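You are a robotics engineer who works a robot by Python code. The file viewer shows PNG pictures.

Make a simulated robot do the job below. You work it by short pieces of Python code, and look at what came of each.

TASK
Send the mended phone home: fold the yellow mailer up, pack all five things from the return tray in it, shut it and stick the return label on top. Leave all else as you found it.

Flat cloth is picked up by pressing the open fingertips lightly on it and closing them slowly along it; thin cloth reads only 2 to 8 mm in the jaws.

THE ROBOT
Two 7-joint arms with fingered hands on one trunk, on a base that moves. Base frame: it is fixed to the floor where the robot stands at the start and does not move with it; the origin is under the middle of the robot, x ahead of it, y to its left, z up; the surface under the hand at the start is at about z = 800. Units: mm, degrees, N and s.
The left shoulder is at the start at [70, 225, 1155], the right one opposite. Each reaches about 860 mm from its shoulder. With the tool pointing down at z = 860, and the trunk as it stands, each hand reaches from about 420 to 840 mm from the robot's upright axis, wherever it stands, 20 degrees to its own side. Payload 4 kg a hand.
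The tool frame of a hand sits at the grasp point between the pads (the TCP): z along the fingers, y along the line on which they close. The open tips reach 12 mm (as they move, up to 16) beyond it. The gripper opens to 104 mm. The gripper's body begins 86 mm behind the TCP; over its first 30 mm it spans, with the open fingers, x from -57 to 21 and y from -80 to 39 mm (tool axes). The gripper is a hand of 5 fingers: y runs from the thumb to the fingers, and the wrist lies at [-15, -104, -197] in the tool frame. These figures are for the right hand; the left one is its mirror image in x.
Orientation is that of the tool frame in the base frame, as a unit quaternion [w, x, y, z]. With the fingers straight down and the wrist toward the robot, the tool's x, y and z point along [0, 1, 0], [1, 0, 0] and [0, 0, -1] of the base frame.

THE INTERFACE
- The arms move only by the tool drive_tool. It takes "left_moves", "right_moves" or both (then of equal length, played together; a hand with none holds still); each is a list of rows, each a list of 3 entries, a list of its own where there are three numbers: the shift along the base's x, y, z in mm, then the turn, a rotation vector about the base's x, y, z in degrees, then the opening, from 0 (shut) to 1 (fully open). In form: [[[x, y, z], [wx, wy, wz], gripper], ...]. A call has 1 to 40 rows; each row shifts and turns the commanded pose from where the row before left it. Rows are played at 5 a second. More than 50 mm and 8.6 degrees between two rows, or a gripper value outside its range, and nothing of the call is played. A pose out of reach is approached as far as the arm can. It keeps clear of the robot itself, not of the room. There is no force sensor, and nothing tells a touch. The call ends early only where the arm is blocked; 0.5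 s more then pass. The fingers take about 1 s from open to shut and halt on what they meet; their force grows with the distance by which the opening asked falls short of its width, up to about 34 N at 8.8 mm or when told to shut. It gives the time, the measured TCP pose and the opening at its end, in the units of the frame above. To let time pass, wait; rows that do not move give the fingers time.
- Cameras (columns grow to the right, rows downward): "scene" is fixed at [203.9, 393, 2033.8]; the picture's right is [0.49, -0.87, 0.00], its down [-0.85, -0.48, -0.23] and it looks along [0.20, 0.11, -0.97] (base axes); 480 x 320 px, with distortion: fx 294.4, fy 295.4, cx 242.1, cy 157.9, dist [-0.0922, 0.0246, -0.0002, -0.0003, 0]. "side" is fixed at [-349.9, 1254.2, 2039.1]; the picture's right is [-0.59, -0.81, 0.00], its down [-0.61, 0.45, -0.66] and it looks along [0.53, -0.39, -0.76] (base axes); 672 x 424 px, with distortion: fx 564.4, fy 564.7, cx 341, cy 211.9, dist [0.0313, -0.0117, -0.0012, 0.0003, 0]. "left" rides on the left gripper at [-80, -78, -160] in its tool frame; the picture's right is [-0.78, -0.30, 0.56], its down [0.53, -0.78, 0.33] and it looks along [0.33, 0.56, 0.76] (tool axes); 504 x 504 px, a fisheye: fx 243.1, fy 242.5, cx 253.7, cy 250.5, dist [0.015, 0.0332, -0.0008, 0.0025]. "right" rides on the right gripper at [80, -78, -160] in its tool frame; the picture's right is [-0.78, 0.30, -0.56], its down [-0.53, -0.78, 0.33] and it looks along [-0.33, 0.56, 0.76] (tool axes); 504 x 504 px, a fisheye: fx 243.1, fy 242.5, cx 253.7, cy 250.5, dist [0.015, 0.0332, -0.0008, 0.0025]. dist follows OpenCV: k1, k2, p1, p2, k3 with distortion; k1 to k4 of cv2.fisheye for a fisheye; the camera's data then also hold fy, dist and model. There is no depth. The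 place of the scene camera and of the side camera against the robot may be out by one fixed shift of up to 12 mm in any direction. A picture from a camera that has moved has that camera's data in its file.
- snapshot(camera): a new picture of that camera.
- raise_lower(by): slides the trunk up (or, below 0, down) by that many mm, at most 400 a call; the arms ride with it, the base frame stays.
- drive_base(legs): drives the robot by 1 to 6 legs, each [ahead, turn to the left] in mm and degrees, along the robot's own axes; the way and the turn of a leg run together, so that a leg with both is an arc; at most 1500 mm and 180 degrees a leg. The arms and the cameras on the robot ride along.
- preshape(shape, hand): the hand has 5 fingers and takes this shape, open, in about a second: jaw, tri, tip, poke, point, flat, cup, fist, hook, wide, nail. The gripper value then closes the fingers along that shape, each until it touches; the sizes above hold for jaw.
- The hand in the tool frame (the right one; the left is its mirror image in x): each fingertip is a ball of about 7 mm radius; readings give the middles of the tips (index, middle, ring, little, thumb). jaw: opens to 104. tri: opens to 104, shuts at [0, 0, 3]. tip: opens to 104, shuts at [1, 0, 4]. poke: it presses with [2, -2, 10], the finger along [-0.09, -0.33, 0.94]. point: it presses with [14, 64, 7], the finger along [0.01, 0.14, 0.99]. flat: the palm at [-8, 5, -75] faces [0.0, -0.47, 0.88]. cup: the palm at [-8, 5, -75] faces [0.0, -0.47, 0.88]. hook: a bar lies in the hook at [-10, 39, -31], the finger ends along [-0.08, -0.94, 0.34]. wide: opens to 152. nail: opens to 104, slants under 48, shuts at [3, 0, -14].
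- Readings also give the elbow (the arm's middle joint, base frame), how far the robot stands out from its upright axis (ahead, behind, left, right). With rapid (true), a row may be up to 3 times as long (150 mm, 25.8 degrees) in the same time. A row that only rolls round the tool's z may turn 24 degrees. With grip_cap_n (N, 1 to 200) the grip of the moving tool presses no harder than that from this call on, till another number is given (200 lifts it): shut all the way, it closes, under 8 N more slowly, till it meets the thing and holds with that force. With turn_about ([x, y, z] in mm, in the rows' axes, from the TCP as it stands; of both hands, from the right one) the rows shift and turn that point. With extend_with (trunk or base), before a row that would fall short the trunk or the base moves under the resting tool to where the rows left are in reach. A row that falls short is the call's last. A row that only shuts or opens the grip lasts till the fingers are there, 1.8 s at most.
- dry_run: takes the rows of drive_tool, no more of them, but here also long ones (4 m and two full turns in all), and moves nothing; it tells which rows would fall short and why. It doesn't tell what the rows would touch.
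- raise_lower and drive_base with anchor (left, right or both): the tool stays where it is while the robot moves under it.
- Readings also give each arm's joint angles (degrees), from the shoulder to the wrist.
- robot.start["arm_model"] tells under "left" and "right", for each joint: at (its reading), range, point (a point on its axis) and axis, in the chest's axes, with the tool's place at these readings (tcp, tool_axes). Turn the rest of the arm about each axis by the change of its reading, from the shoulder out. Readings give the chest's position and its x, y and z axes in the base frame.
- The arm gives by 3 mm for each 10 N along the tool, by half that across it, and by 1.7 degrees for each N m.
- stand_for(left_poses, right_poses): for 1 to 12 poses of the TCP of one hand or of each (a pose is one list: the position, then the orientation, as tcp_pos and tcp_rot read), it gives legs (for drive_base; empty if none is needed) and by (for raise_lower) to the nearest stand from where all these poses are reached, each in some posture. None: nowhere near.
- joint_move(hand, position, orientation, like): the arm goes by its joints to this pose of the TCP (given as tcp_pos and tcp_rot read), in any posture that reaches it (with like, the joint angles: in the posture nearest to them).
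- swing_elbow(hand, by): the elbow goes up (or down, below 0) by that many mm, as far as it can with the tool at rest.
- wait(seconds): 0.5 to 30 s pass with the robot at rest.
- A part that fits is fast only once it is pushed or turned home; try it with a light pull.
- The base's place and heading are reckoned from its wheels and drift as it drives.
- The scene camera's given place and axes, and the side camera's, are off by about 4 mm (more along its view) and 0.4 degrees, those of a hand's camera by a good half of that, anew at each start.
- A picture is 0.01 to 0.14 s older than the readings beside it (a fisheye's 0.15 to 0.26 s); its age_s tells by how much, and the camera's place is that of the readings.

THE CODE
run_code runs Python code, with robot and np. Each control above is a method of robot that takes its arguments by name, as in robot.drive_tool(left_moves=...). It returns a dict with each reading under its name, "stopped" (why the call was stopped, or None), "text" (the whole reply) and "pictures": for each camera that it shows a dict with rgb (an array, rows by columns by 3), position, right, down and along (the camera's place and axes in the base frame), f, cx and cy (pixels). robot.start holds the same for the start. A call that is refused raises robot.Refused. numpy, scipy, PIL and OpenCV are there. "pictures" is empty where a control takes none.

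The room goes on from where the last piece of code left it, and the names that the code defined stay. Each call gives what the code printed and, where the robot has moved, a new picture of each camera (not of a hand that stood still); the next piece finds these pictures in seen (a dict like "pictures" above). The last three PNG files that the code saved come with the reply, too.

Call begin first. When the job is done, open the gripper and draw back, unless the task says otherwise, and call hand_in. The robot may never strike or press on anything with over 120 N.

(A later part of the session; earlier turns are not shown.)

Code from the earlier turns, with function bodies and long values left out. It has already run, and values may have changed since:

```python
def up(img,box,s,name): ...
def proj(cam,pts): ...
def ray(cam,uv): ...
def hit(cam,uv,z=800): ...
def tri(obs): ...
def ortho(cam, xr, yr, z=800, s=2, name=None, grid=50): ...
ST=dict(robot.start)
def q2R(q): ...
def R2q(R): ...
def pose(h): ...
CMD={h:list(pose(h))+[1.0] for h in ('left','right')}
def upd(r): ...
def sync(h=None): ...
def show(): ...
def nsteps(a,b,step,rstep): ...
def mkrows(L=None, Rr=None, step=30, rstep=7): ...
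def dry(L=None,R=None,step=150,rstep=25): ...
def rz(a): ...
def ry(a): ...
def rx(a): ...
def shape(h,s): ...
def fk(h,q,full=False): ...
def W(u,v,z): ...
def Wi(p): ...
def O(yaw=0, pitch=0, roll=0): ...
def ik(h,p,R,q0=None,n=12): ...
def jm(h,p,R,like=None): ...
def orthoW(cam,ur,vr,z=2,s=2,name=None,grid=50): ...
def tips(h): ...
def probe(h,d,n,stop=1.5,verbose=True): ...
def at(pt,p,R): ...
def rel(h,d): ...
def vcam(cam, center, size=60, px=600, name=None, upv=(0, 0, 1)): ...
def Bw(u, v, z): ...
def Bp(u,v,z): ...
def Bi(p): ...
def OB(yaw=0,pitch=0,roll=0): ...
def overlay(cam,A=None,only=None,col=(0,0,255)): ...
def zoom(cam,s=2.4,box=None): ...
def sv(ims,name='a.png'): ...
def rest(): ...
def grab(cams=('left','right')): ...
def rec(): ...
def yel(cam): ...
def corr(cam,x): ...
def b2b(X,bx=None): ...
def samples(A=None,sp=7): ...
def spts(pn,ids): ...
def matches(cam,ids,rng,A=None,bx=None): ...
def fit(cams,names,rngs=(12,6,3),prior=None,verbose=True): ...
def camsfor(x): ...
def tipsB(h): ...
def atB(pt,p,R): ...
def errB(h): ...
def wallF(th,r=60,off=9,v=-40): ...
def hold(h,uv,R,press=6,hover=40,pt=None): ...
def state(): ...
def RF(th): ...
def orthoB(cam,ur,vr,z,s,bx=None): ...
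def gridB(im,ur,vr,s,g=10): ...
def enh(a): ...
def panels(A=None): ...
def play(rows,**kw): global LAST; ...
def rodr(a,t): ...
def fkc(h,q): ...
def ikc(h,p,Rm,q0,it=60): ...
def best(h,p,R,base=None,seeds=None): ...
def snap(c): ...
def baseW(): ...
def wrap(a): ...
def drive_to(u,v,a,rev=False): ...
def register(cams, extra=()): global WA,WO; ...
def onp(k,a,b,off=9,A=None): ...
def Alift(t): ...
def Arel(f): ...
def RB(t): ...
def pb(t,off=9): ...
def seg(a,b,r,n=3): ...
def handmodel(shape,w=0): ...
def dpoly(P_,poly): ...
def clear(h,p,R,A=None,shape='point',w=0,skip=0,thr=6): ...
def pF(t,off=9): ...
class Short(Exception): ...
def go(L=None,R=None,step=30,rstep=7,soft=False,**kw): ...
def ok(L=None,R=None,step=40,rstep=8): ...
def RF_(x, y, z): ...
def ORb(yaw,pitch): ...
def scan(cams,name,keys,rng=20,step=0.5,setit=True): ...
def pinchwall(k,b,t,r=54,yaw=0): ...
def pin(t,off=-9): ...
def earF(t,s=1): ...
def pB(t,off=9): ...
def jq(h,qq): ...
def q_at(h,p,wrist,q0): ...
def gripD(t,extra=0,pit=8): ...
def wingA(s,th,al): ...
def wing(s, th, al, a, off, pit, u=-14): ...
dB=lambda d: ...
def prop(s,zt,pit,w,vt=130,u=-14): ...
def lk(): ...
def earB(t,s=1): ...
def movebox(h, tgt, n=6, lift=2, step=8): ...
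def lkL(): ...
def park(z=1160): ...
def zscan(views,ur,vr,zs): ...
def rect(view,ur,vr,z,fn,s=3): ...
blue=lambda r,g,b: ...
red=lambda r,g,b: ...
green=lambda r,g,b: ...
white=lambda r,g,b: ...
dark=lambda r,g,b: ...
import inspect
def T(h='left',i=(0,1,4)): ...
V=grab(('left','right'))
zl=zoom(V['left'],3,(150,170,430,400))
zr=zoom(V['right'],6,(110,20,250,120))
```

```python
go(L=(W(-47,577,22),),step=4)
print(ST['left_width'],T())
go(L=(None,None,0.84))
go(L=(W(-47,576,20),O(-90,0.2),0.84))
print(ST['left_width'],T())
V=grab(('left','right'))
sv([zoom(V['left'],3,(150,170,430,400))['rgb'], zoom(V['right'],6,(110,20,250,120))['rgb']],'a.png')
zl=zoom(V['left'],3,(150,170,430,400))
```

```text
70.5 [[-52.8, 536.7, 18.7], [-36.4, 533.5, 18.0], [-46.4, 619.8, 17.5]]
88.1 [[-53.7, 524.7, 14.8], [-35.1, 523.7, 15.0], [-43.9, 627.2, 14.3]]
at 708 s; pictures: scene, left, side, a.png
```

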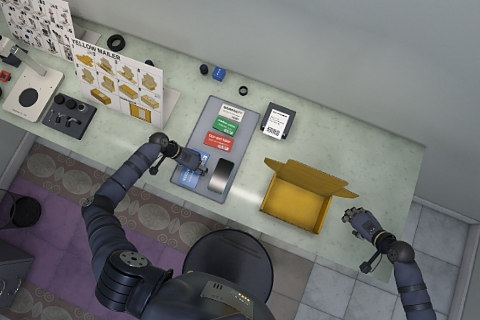

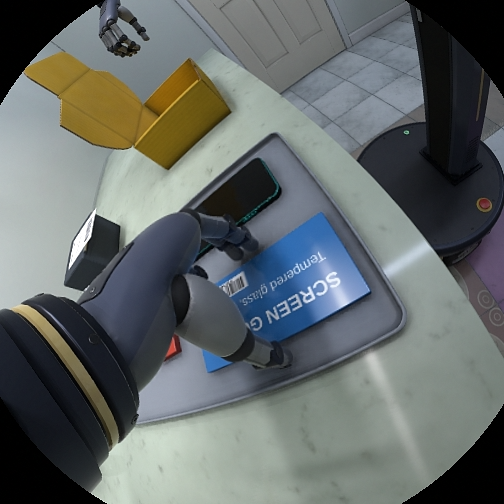

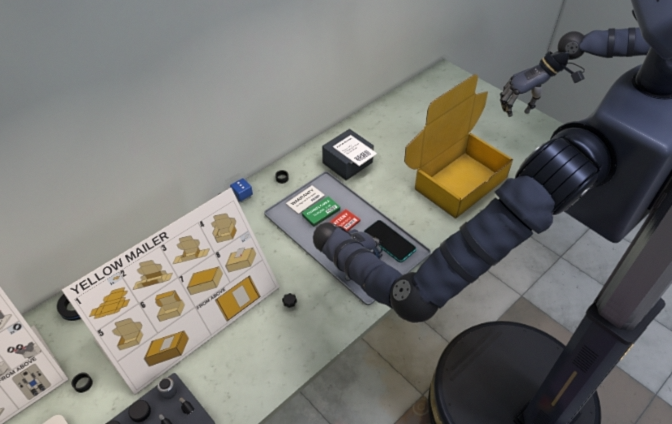

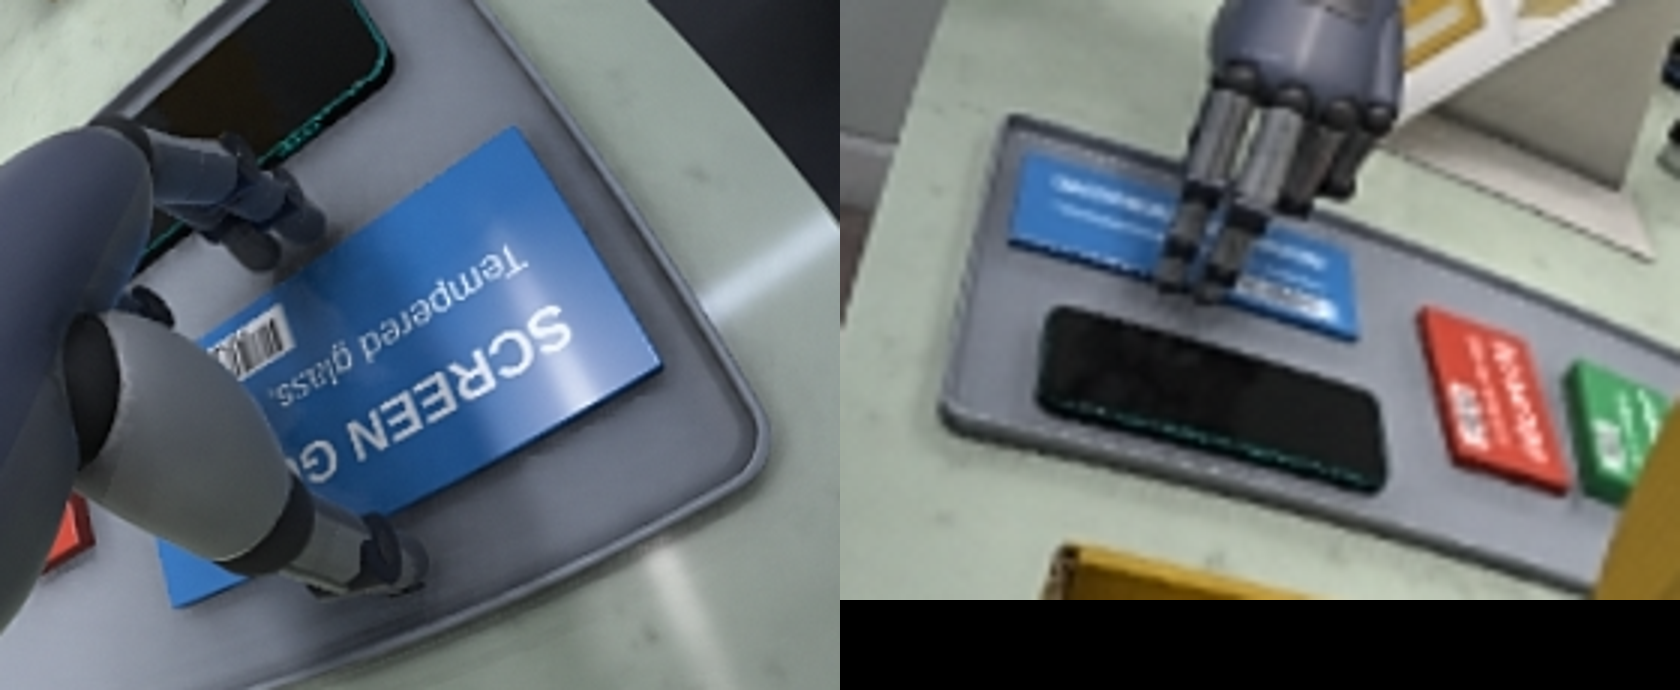

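```python
go(L=(W(-47,575,18),O(-90,0.5),0.81))
go(L=(W(-47,575,15),))
print(ST['left_width'],T())
go(L=(None,None,0.0),grip_cap_n=3)
print(ST['left_width'],T())
upd(robot.wait(seconds=1))
print(ST['left_width'],T())
go(L=(W(-47,575,11.5),))
print(ST['left_width'],T())
go(L=(W(-47,575,34),),step=8)
print(ST['left_width'],T())
V=grab(('left','right'))
print(ST['left_width'],T())
sv([zoom(V['left'],3,(150,170,430,400))['rgb'], zoom(V['right'],6,(110,20,250,120))['rgb']],'a.png')
```

```text
87.1 [[-55.6, 525.3, 12.2], [-37.8, 524.6, 12.3], [-45.6, 624.9, 11.3]]
83.5 [[-54.0, 527.5, 12.5], [-36.5, 528.0, 12.5], [-45.3, 620.9, 11.4]]
81.7 [[-53.0, 527.4, 12.7], [-36.5, 528.0, 12.5], [-45.3, 620.9, 11.4]]
81.0 [[-54.0, 529.1, 10.9], [-37.9, 528.9, 10.4], [-45.6, 622.6, 9.7]]
66.1 [[-52.8, 536.1, 31.0], [-36.2, 537.0, 30.7], [-44.2, 616.3, 31.2]]
52.1 [[-53.2, 543.7, 30.1], [-35.8, 544.4, 30.4], [-44.7, 610.7, 31.0]]
at 713 s; pictures: scene, left, side, a.png
```

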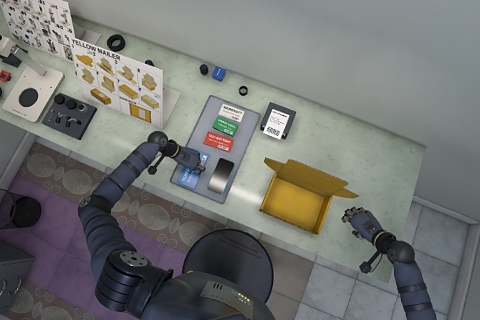

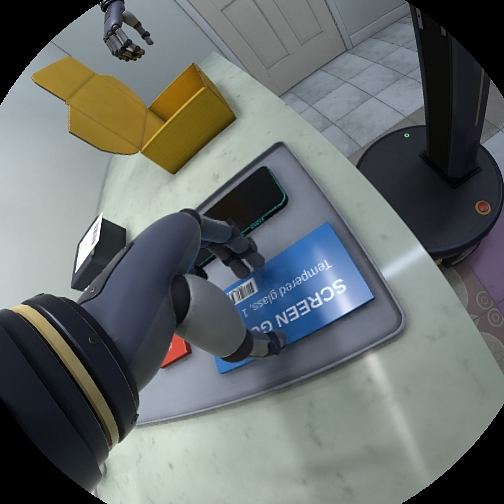

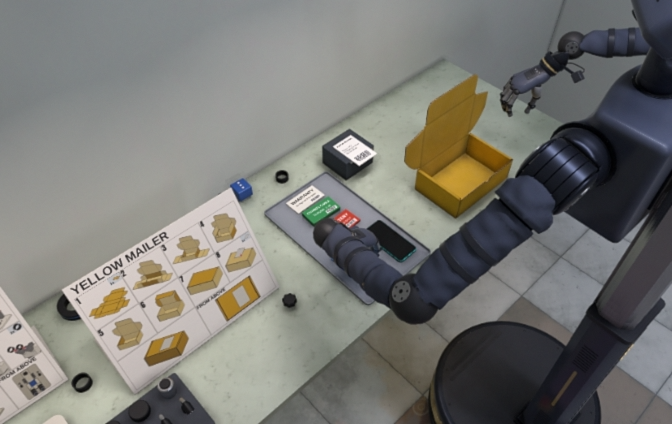

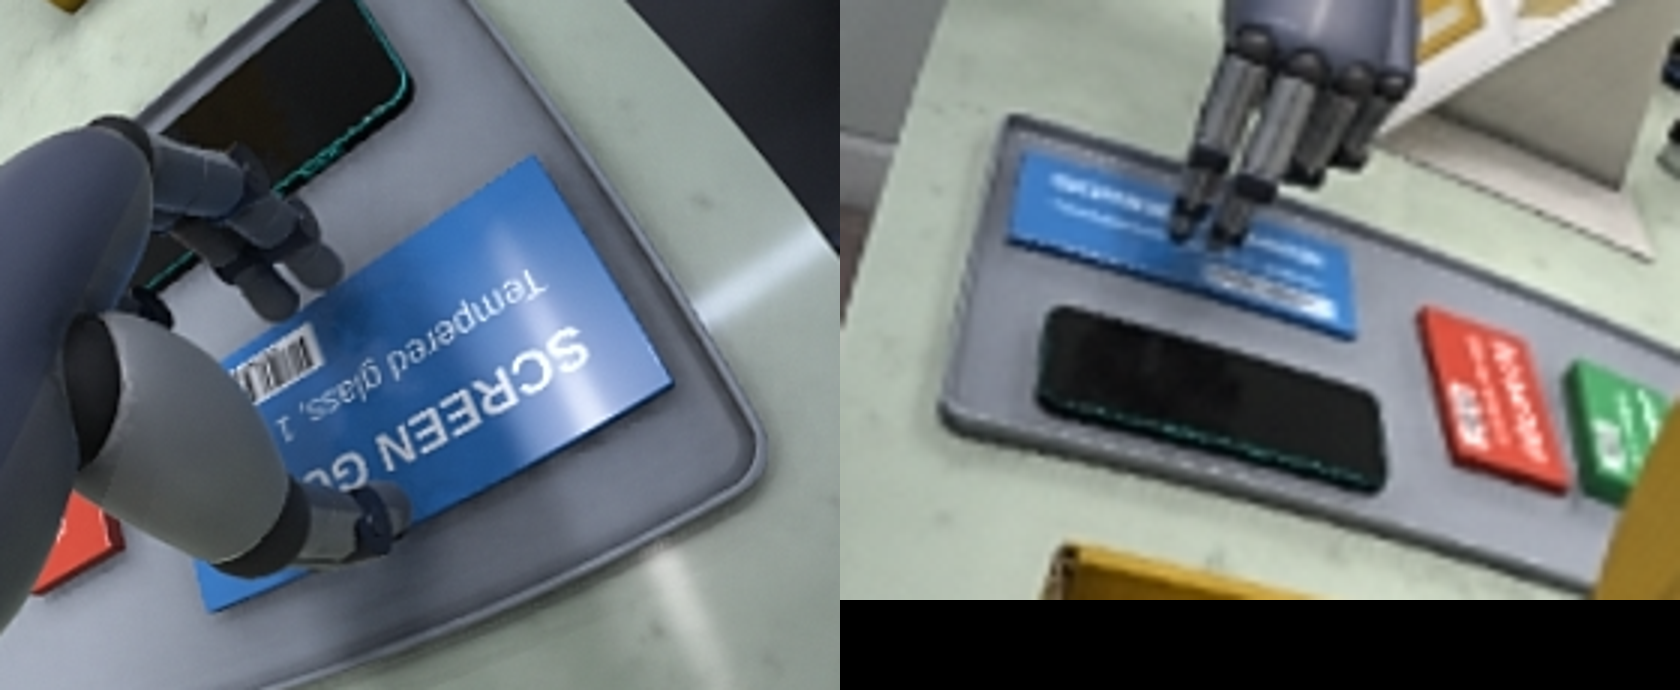

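```python
def D(h='left'):
    f=np.array(ST[h+'_fingertips']); return 'w %.1f'%ST[h+'_width'],(f[0,1]-f[4,1]).round(1),(f[1,1]-f[4,1]).round(1),'z',tips(h)[[0,1,4],2].round(1).tolist(),'cmd %.1f'%Wi(CMD[h][0])[2], 'fy',f[[0,1,4],1].tolist()
go(L=(None,None,0.84),grip_cap_n=200)
go(L=(W(-47,575,22),O(-90,0.2),0.84))
go(L=(W(-47,575,16.5),))
print(*D())
go(L=(None,None,0.0),grip_cap_n=4)
print(*D())
upd(robot.wait(seconds=1.5))
print(*D())
for z in (13,10.5,12,13.5,15,16.5,19,24):
    go(L=(W(-47,575,z),),step=8); print(*D())
V=grab(('left','right'))
print(*D())
sv([zoom(V['left'],3,(150,170,430,400))['rgb'], zoom(V['right'],6,(110,20,250,120))['rgb']],'a.png')
```

```text
w 84.9 102.2 102.0 z [14.0, 14.6, 13.7] cmd 16.5 fy [50.7, 50.5, -51.5]
w 63.6 80.6 80.3 z [15.7, 16.1, 17.9] cmd 16.5 fy [40.7, 40.4, -39.9]
w 61.0 76.4 79.5 z [16.2, 15.6, 15.9] cmd 16.5 fy [36.9, 40.0, -39.5]
w 60.4 77.4 79.0 z [16.3, 17.0, 15.6] cmd 13.0 fy [37.9, 39.5, -39.5]
w 60.8 75.9 79.0 z [17.1, 16.8, 15.4] cmd 10.5 fy [36.4, 39.5, -39.5]
w 60.8 75.9 79.0 z [17.1, 16.8, 15.4] cmd 12.0 fy [36.4, 39.5, -39.5]
w 60.1 75.9 79.0 z [17.2, 16.9, 15.5] cmd 13.5 fy [36.4, 39.5, -39.5]
w 60.1 75.9 79.0 z [17.3, 17.0, 15.6] cmd 15.0 fy [36.4, 39.5, -39.5]
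w 60.6 76.5 79.0 z [16.2, 17.1, 16.1] cmd 16.5 fy [37.0, 39.5, -39.5]
w 60.6 76.4 78.5 z [17.0, 16.3, 16.8] cmd 19.0 fy [36.9, 39.0, -39.5]
w 59.9 76.4 78.5 z [19.3, 18.6, 19.5] cmd 24.0 fy [36.9, 39.0, -39.5]
w 59.9 76.4 78.5 z [19.3, 18.6, 19.5] cmd 24.0 fy [36.9, 39.0, -39.5]
at 724 s; pictures: scene, left, side, a.png
```

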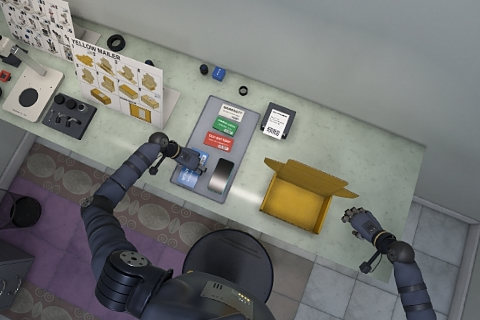

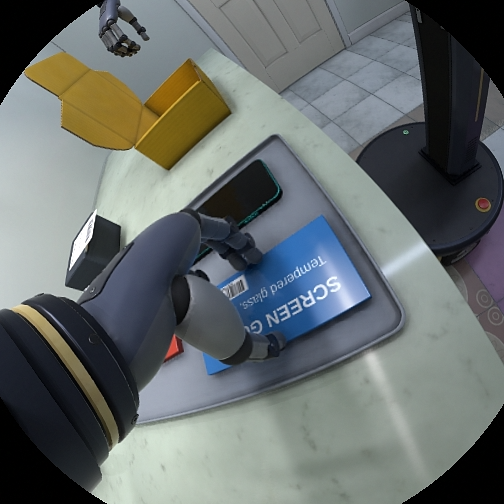

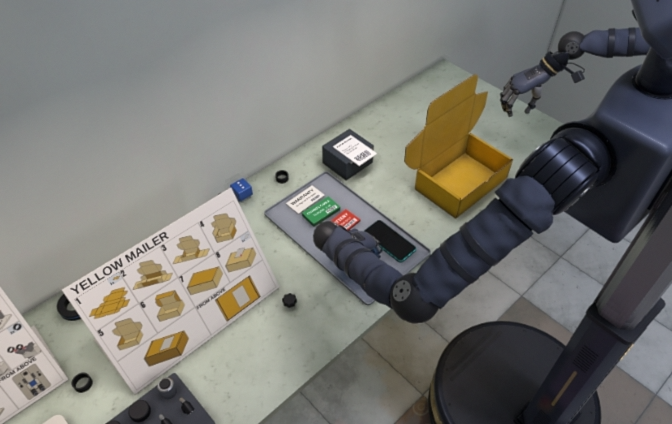

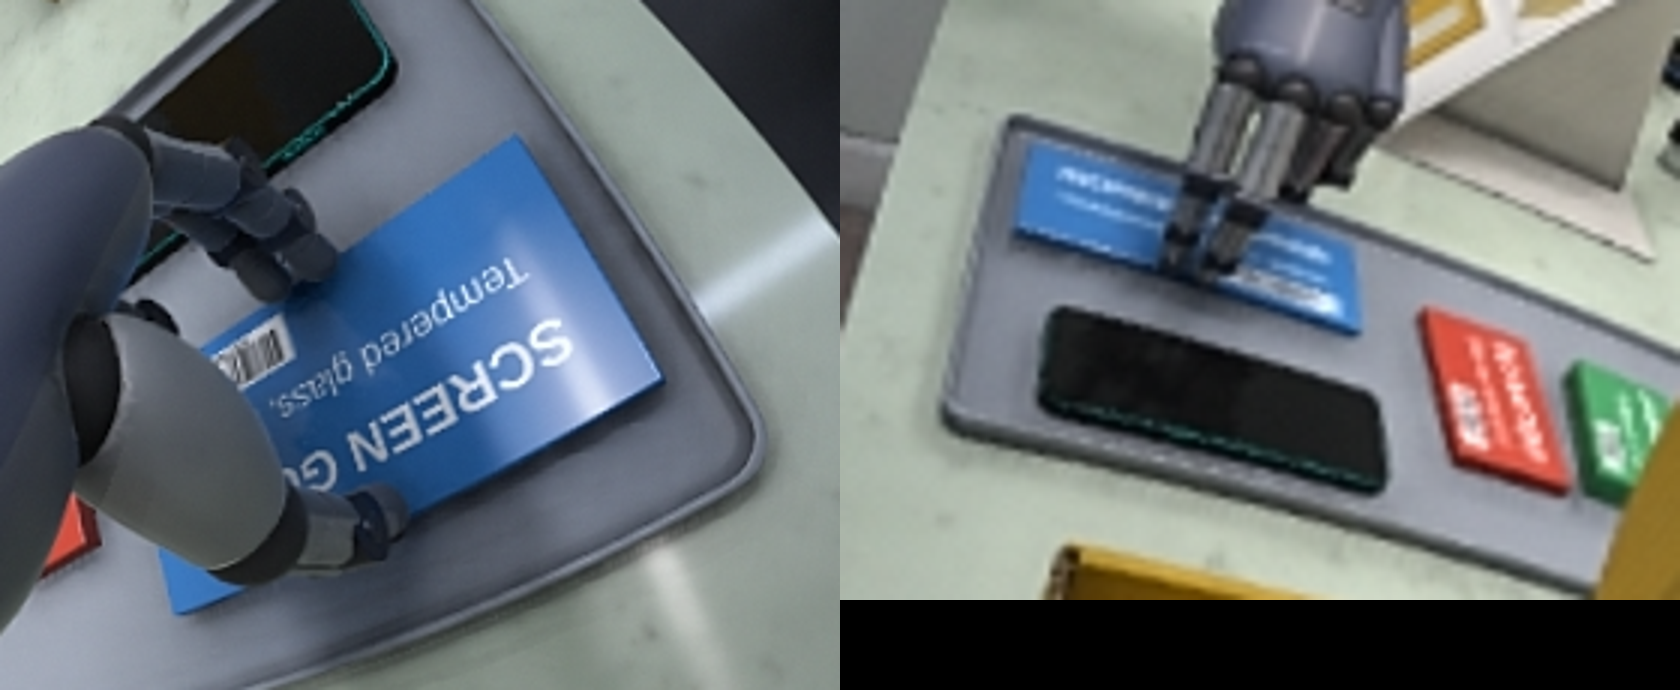

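```python
go(L=(W(-47,576,28),None,0.85),grip_cap_n=200)
V=grab(('left','right','scene'))
print(rect(V['left'],(-140,-60),(520,630),8.5,blue))
go(L=(None,None,0.73),grip_cap_n=3)
upd(robot.wait(seconds=0.8))
print(*D())
for z in (20,17,14,11):
    go(L=(W(-47,576,z),),step=8); print(*D())
upd(robot.wait(seconds=0.8))
print(*D())
V=grab(('left','right'))
sv([zoom(V['left'],3,(150,170,430,400))['rgb'], zoom(V['right'],6,(110,20,250,120))['rgb']],'a.png')
```

```text
[-91.7 574.7  63.   80.3   0. ]
w 79.4 91.8 91.1 z [24.6, 24.0, 24.9] cmd 28.0 fy [45.2, 44.5, -46.6]
w 79.4 91.8 91.1 z [16.8, 16.2, 17.1] cmd 20.0 fy [45.2, 44.5, -46.6]
w 79.5 91.9 91.2 z [14.2, 13.6, 14.9] cmd 17.0 fy [45.2, 44.5, -46.7]
w 74.8 92.1 92.1 z [12.0, 13.3, 14.5] cmd 14.0 fy [45.2, 45.2, -46.9]
w 76.8 94.5 93.3 z [11.9, 13.9, 12.5] cmd 11.0 fy [45.9, 44.7, -48.6]
w 78.3 93.6 92.7 z [11.8, 13.1, 12.6] cmd 11.0 fy [45.0, 44.1, -48.6]
at 732 s; pictures: scene, left, side, a.png
```

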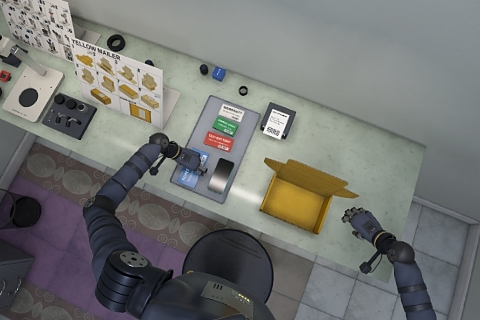

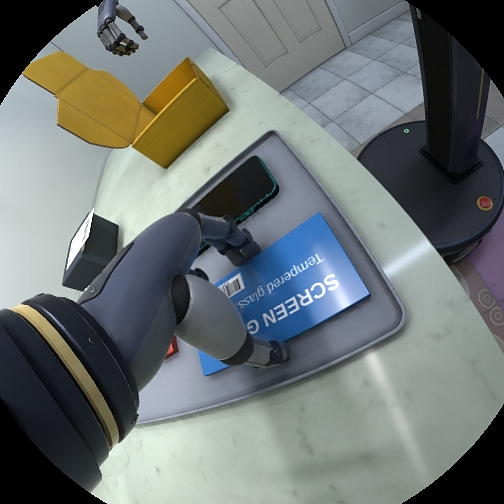

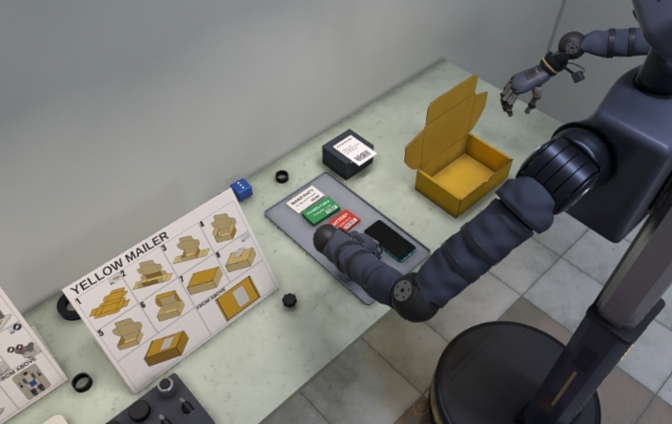

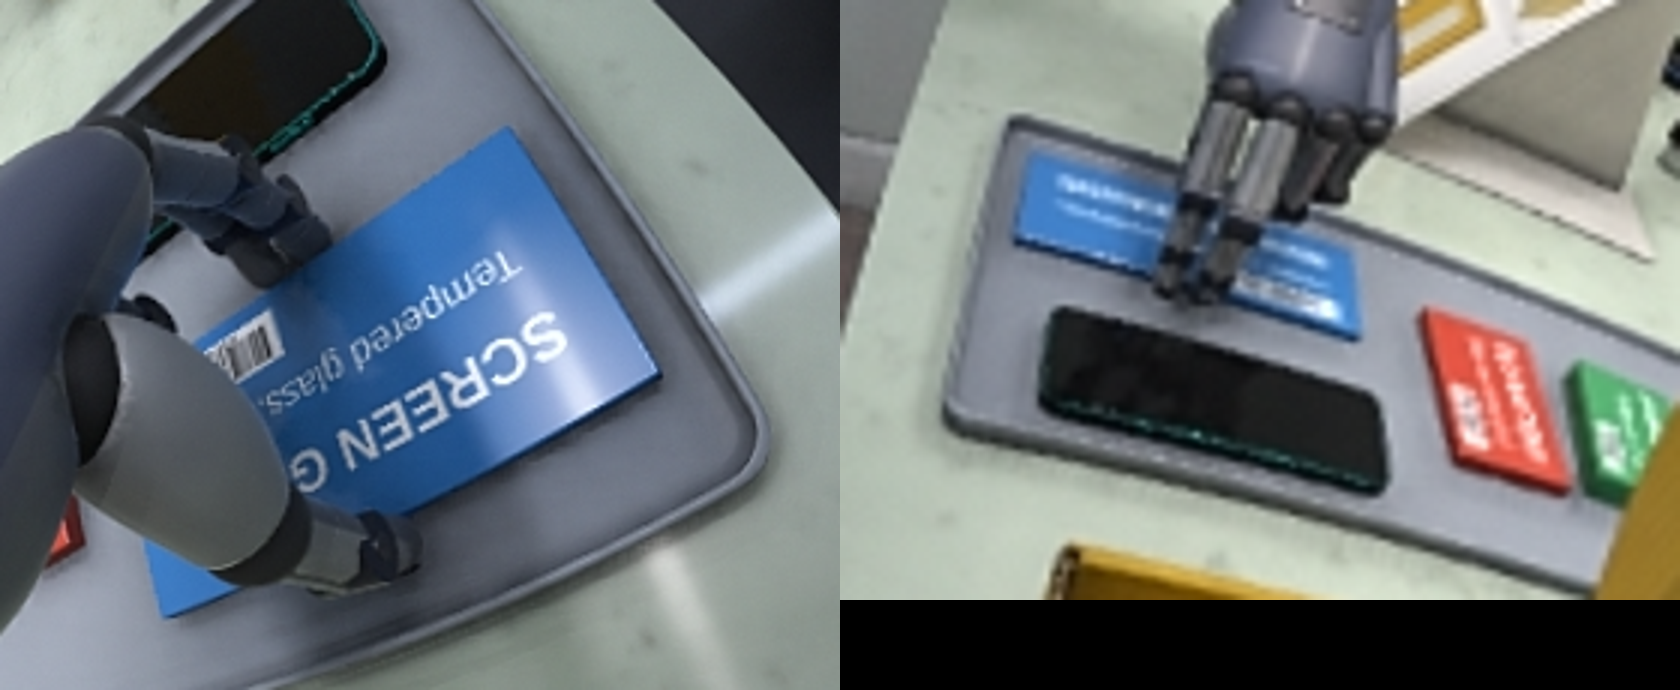

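```python
go(L=(W(-47,576,9.5),),step=8); print(*D())
go(L=(W(-47,576,32),),step=8); print(*D())
V=grab(('left','right'))
print(*D())
sv([zoom(V['left'],3,(150,170,430,400))['rgb'], zoom(V['right'],6,(110,20,250,120))['rgb']],'a.png')
```

```text
w 79.1 93.9 91.7 z [10.8, 12.7, 12.4] cmd 9.5 fy [45.9, 43.7, -48.0]
w 76.7 91.1 92.1 z [27.8, 28.4, 28.9] cmd 32.0 fy [44.7, 45.7, -46.4]
w 75.5 91.1 92.1 z [27.8, 28.4, 28.9] cmd 32.0 fy [44.7, 45.7, -46.4]
at 734 s; pictures: scene, left, side, a.png
```

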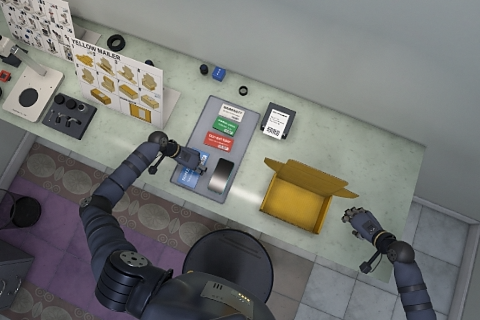

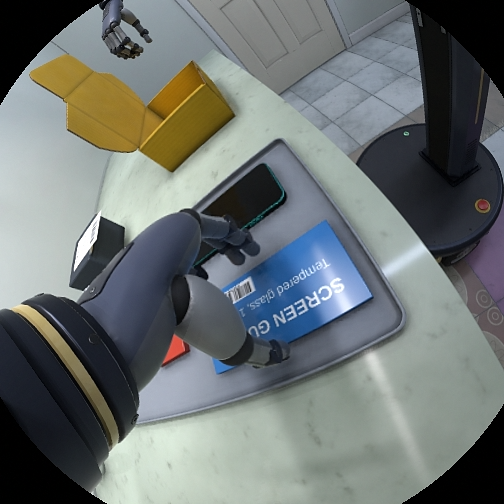

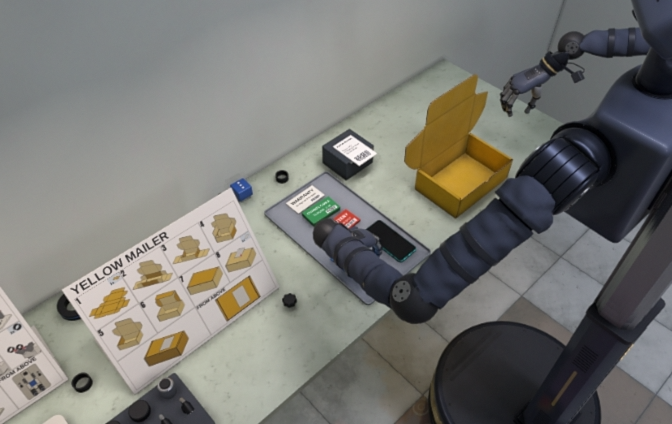

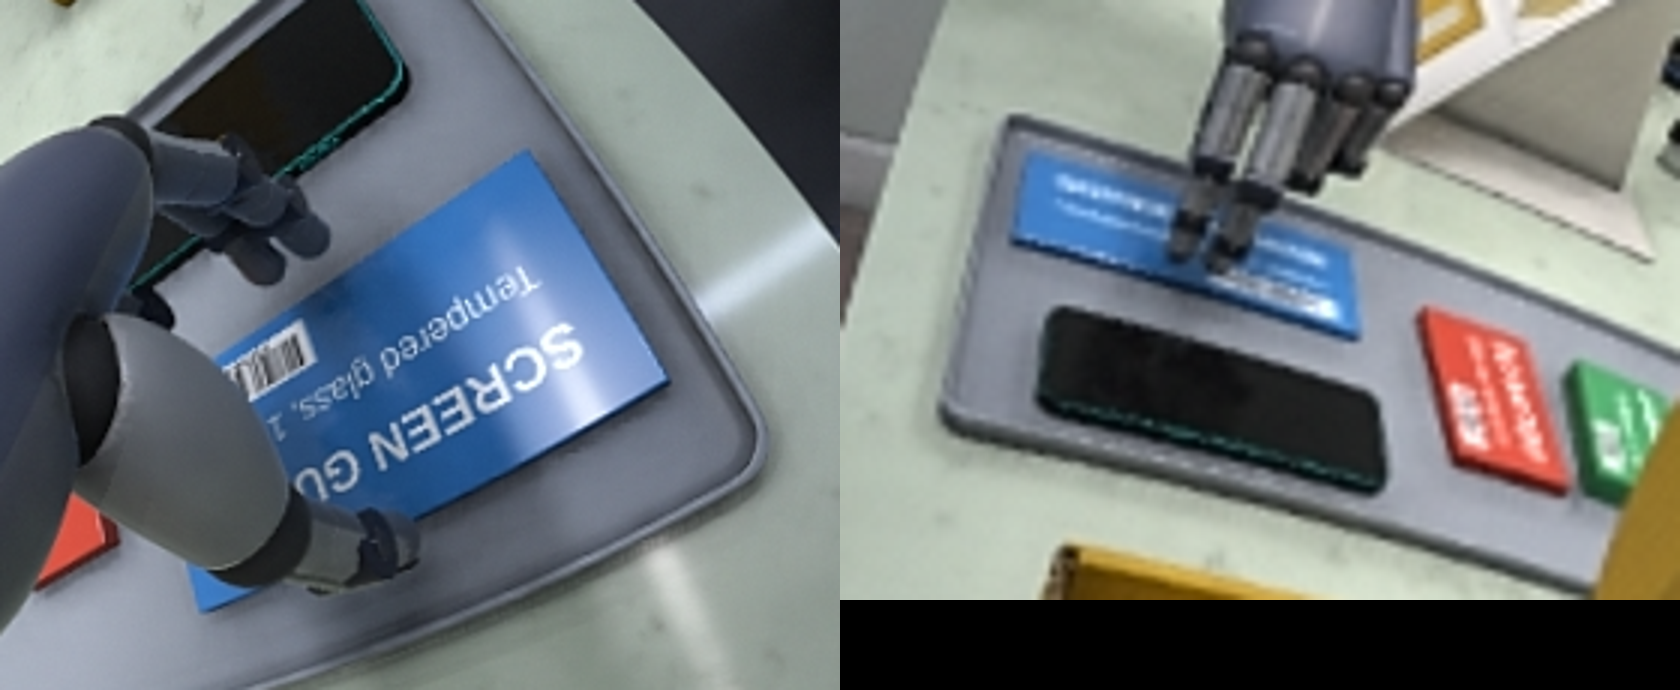

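```python
go(L=(W(-46,575,28),O(-90,0.6),0.82),grip_cap_n=200)
for z in (18,13):
    go(L=(W(-46,575,z),),step=8); print(*D())
go(L=(None,None,0.68),grip_cap_n=12); print(*D())
go(L=(W(-46,575,11),),step=8); print(*D())
upd(robot.wait(seconds=0.5)); print(*D())
go(L=(None,None,0.0),grip_cap_n=3); print(*D())
go(L=(W(-46,575,14),),step=8); print(*D())
go(L=(W(-46,575,32),),step=8); print(*D())
V=grab(('left','right'))
print(*D())
sv([zoom(V['left'],3,(150,170,430,400))['rgb'], zoom(V['right'],6,(110,20,250,120))['rgb']],'a.png')
```

```text
w 83.4 99.1 98.1 z [15.1, 15.6, 14.7] cmd 18.0 fy [49.2, 48.2, -49.9]
w 83.4 100.1 100.3 z [10.4, 11.4, 10.3] cmd 13.0 fy [49.2, 49.4, -50.9]
w 76.1 92.1 93.0 z [11.9, 11.6, 10.6] cmd 13.0 fy [45.1, 46.0, -47.0]
w 74.5 88.5 88.5 z [11.2, 10.4, 10.2] cmd 11.0 fy [45.1, 45.1, -43.4]
w 73.5 89.9 89.9 z [11.0, 10.2, 11.0] cmd 11.0 fy [45.1, 45.1, -44.8]
w 73.4 89.9 89.9 z [10.9, 10.1, 10.9] cmd 11.0 fy [45.1, 45.1, -44.8]
w 75.1 89.9 91.3 z [11.1, 10.6, 11.2] cmd 14.0 fy [45.1, 46.5, -44.8]
w 58.1 70.2 73.5 z [30.0, 28.7, 28.5] cmd 32.0 fy [35.2, 38.5, -35.0]
w 44.6 57.8 59.5 z [28.8, 28.7, 28.6] cmd 32.0 fy [27.4, 29.1, -30.4]
at 741 s; pictures: scene, left, side, a.png
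```

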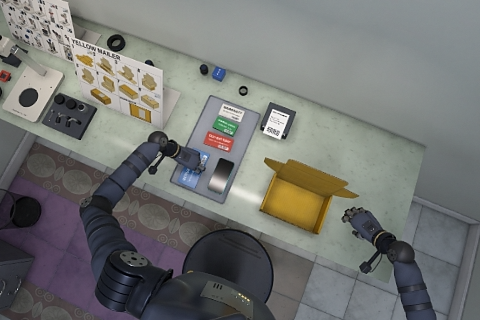

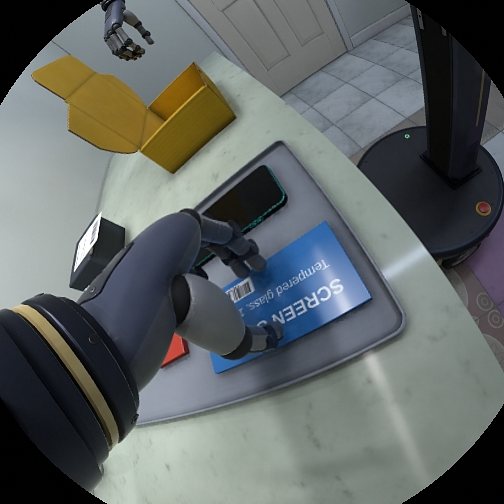

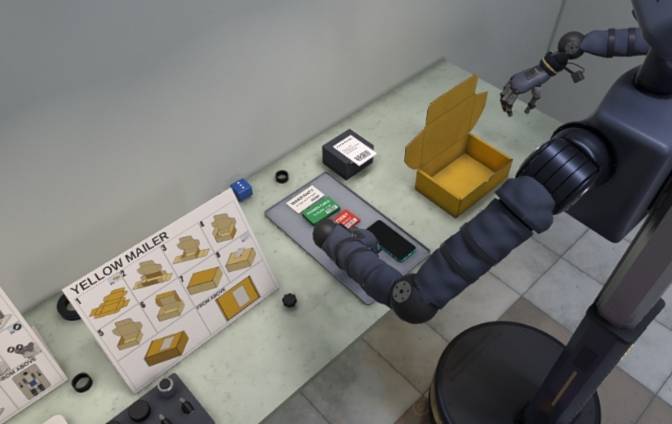

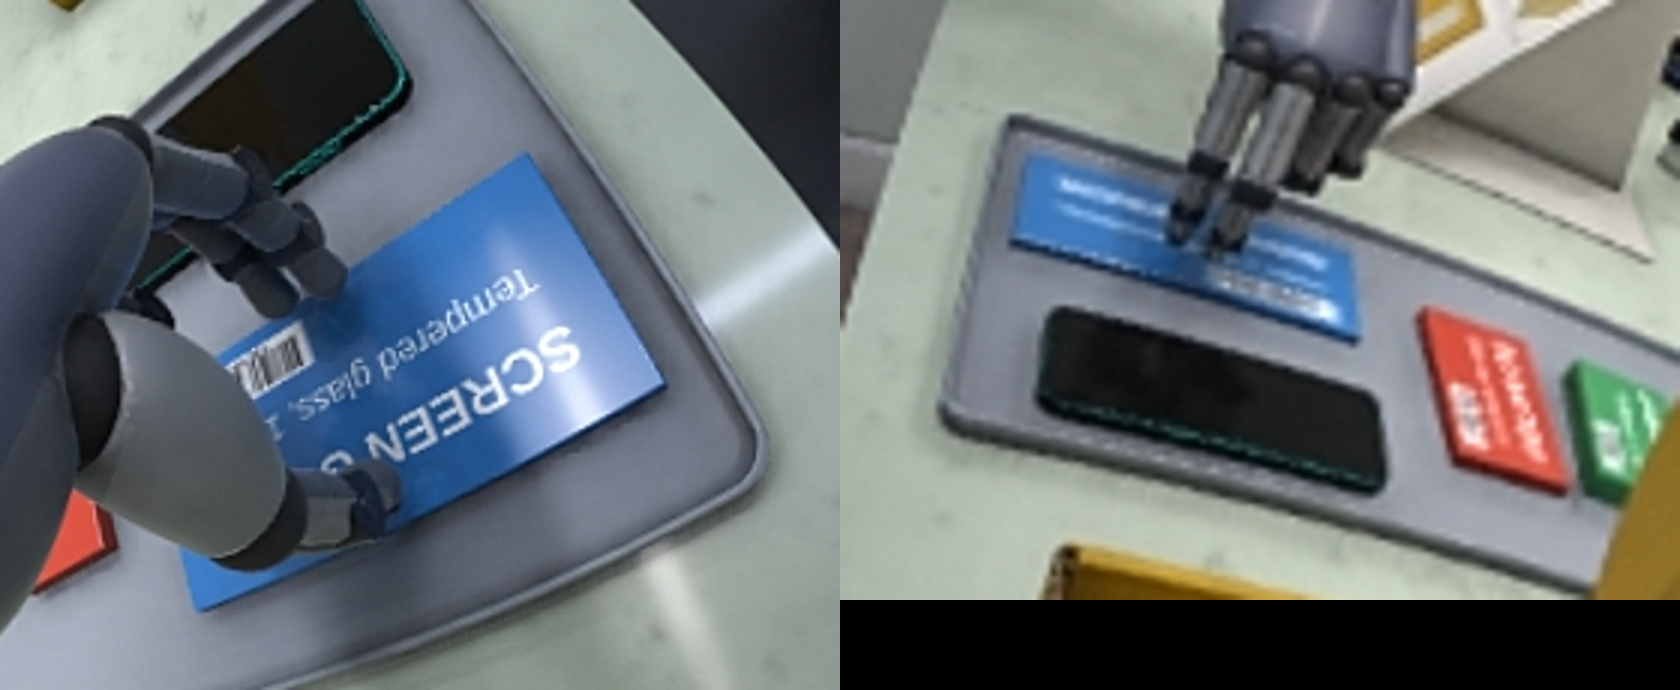

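```python
go(L=(W(-46,520,130),O(-90,0),0.7),grip_cap_n=200)
sync('left')
ims=[]
for s,gs in (('wide',(0.55,)),('cup',(0.8,0.6,0.45,0.3))):
    shape('left',s)
    for g in gs:
        go(L=(None,None,g)); upd(robot.wait(seconds=0.5))
        f=np.array(ST['left_fingertips'])
        print(s,g,ST['left_width'],f.tolist(),np.linalg.norm(f[:4]-f[4],axis=1).round(0))
        c=snap('left'); ims.append(zoom(c,1.5,(110,130,380,420))['rgb'])
sv(ims,'a.png')
```

```text
wide 0.55 84.6 [[-6.3, 48.7, 4.4], [11.2, 48.5, 4.0], [28.4, 48.6, 0.1], [43.5, 49.1, -15.4], [0.0, -50.0, 3.6]] [ 99.  99. 103. 110.]
cup 0.8 48.8 [[-18.7, 92.5, -22.5], [9.4, 104.8, -16.8], [37.0, 95.1, -21.0], [62.8, 71.8, -33.6], [-54.3, 40.4, -34.5]] [ 64.  92. 107. 121.]
cup 0.6 36.2 [[-17.7, 85.4, -13.8], [9.2, 95.0, -7.9], [35.9, 87.8, -13.7], [61.9, 67.5, -29.5], [-52.3, 42.0, -35.0]] [ 59.  86. 102. 117.]
cup 0.45 29.9 [[-17.1, 83.5, -11.6], [8.3, 91.8, -6.7], [36.5, 83.2, -10.8], [61.3, 62.5, -24.3], [-52.6, 40.1, -35.6]] [ 61.  85. 102. 117.]
cup 0.3 17.9 [[-16.2, 75.5, -6.8], [8.8, 83.0, 0.5], [34.6, 75.5, -6.6], [59.9, 56.0, -21.2], [-52.9, 39.9, -34.7]] [ 58.  83.  99. 115.]
at 755 s; pictures: scene, left, side
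```

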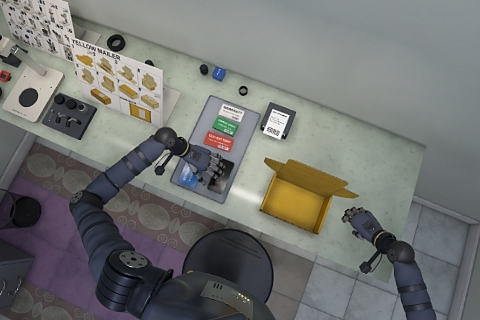

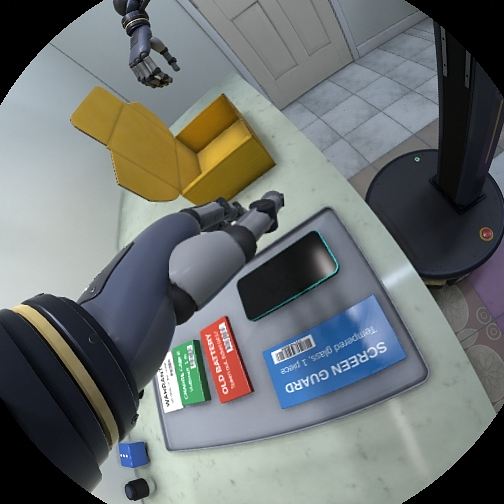

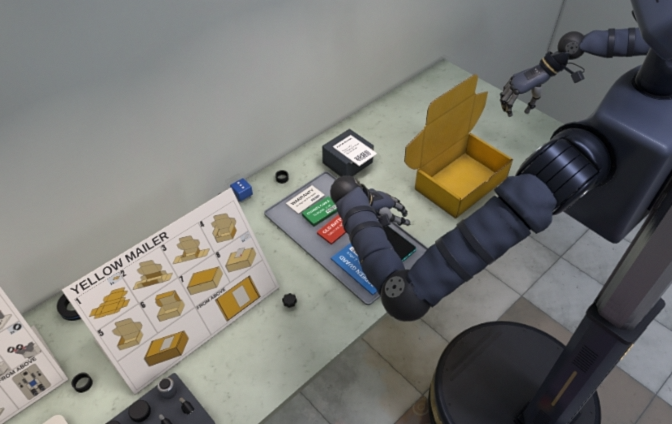

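```python
go(L=(None,None,0.6)); shape('left','tri')
V=grab(('left','scene')); g=rect(V['left'],(-140,50),(520,630),8.5,blue); print(g)
gu,gv=g[0],g[1]
def dist(h='left'):
    f=np.array(ST[h+'_fingertips']); return (f[0,1]+f[1,1])/2-f[4,1]
def attempt(cap,zc=14.2,zp=12.5,pitch=0.8,g0=0.8):
    go(L=(W(gu-2,gv,32),O(-90,pitch),g0),grip_cap_n=200)
    go(L=(W(gu-2,gv,zc),),step=7); print(*D())
    go(L=(None,None,0.0),grip_cap_n=cap); print(*D())
    upd(robot.wait(seconds=1.0)); print(*D())
    go(L=(W(gu-2,gv,zp),)); print(*D())
    go(L=(W(gu-2,gv,34),),step=8); print(*D())
    return dist()
for cap in (5,6.5):
    d=attempt(cap)
    print('cap',cap,d)
    if d>82: break
V=grab(('left','right'))
print(*D())
sv([zoom(V['left'],3,(150,170,430,400))['rgb'], zoom(V['right'],6,(110,20,250,120))['rgb']],'a.png')
```

```text
[-41.2 571.  160.   80.3   0. ]
w 85.2 96.8 96.0 z [12.8, 12.7, 10.7] cmd 14.2 fy [49.0, 48.2, -47.8]
w 76.3 92.0 92.6 z [12.2, 11.8, 11.8] cmd 14.2 fy [43.5, 44.1, -48.5]
w 75.2 89.6 91.5 z [12.5, 12.6, 12.6] cmd 14.2 fy [41.8, 43.7, -47.8]
w 74.1 89.6 91.5 z [12.4, 12.5, 12.5] cmd 12.5 fy [41.8, 43.7, -47.8]
w 55.8 69.3 70.5 z [28.7, 29.1, 28.6] cmd 34.0 fy [32.2, 33.4, -37.1]
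cap 5 69.9
w 85.0 98.1 98.6 z [11.6, 12.2, 11.3] cmd 14.2 fy [49.1, 49.6, -49.0]
w 75.9 92.1 92.4 z [12.1, 12.1, 11.3] cmd 14.2 fy [43.9, 44.2, -48.2]
w 76.1 90.2 89.9 z [11.2, 11.7, 12.5] cmd 14.2 fy [43.0, 42.7, -47.2]
w 75.4 90.6 90.8 z [12.2, 12.4, 12.3] cmd 12.5 fy [43.4, 43.6, -47.2]
w 55.3 68.8 68.2 z [30.1, 30.3, 29.2] cmd 34.0 fy [34.2, 33.6, -34.6]
cap 6.5 68.5
w 40.2 52.9 53.3 z [30.4, 30.1, 29.2] cmd 34.0 fy [24.7, 25.1, -28.2]
at 769 s; pictures: scene, left, side, a.png
```

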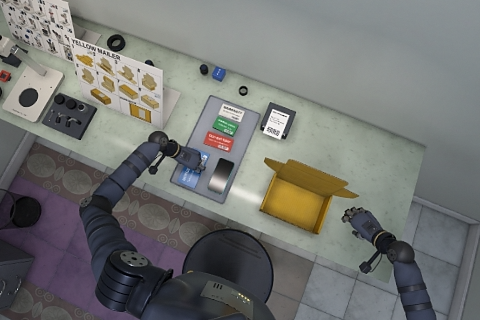

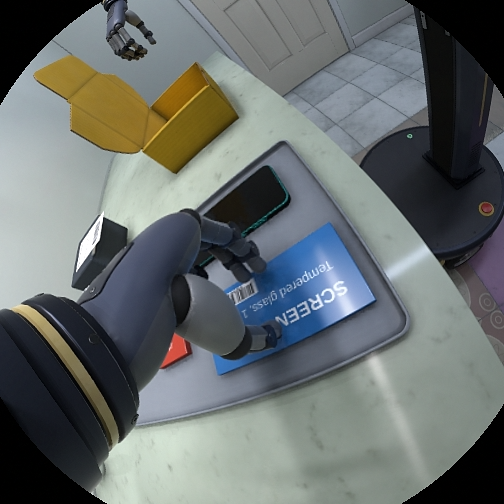

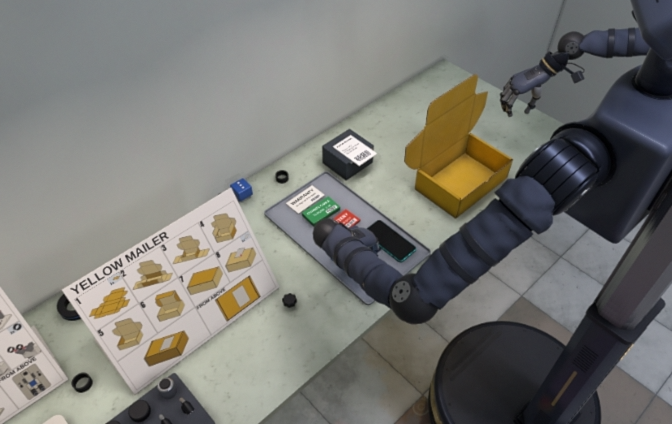

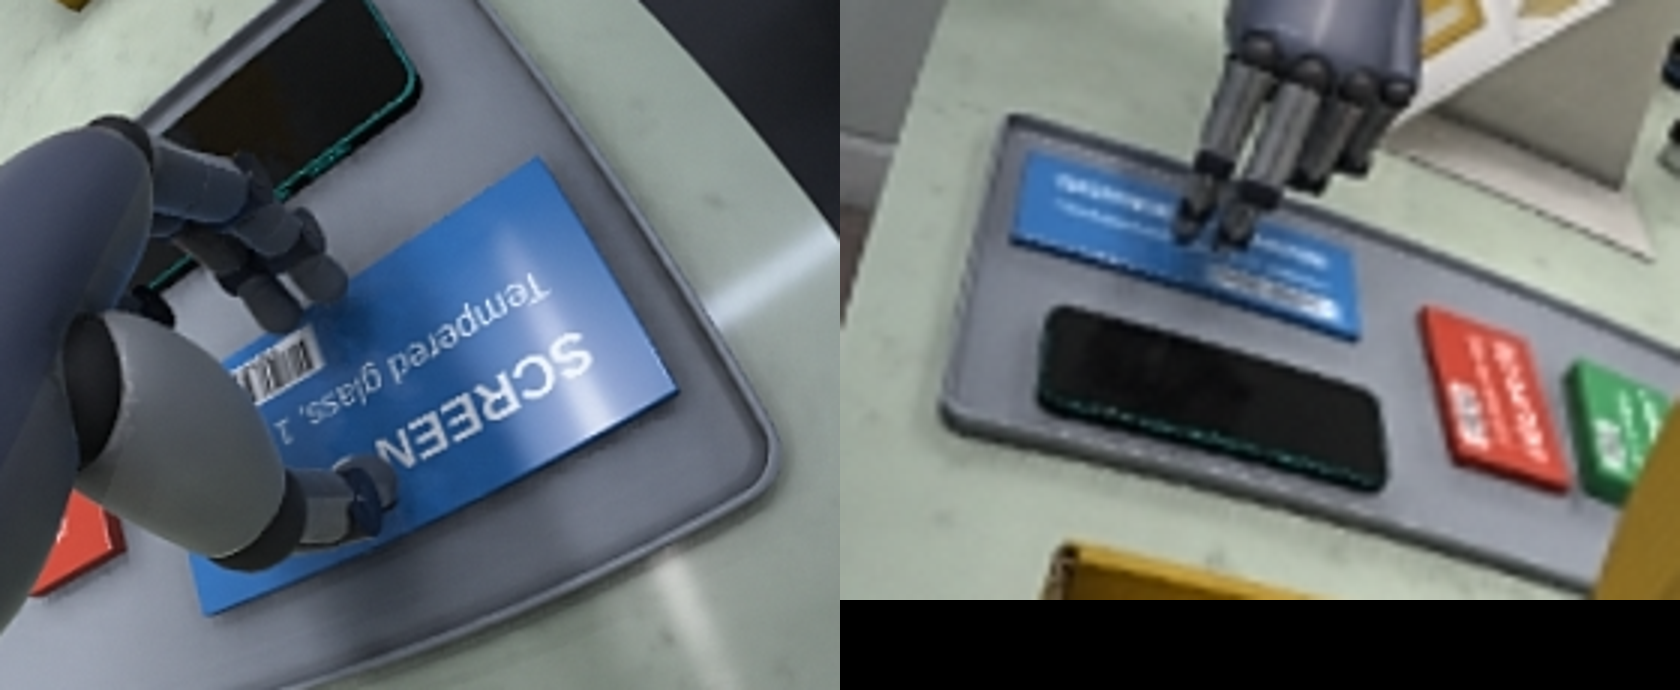

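```python
go(L=(W(gu,gv+40,90),O(-90,0),0.6),grip_cap_n=200); sync('left')
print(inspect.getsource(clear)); 
import types
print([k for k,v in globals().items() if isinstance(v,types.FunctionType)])
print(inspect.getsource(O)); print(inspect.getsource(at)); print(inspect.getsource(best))
```

```text
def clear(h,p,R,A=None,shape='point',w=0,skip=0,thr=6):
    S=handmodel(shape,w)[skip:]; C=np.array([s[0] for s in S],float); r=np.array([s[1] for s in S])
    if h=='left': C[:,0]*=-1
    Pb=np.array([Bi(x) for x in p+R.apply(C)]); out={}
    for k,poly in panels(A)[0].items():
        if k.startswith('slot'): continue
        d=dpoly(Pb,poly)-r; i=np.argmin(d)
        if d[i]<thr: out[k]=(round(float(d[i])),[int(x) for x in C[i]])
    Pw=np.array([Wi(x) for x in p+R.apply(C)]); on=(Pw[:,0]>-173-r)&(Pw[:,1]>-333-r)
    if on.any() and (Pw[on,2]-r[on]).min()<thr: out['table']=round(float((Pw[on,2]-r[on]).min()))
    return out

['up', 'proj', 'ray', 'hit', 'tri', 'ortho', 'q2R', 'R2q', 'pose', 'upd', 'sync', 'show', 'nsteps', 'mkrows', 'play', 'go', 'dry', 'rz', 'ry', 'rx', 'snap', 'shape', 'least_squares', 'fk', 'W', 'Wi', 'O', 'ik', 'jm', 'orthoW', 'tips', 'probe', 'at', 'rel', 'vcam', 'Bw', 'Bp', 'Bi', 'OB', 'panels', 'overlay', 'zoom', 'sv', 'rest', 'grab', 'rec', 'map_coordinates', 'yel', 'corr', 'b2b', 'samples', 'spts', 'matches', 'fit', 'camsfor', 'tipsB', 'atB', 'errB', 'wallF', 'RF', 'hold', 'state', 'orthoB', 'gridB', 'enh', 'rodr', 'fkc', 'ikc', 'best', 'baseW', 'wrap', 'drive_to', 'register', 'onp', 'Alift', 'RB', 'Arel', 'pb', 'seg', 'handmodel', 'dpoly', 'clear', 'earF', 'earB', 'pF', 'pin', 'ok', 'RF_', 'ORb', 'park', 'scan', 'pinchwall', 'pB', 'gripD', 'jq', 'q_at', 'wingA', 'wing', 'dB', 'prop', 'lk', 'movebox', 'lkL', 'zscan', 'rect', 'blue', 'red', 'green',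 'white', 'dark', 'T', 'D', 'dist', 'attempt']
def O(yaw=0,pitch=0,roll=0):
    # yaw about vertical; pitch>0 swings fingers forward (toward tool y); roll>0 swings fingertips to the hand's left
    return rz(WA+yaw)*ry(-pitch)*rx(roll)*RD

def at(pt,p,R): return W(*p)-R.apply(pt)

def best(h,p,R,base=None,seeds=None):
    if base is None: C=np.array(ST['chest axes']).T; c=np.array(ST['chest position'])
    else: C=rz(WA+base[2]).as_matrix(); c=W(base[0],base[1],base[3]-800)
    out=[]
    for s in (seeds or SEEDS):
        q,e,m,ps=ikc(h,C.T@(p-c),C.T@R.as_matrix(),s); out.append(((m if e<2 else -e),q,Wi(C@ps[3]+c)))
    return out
at 771 s; pictures: scene, left, side
```

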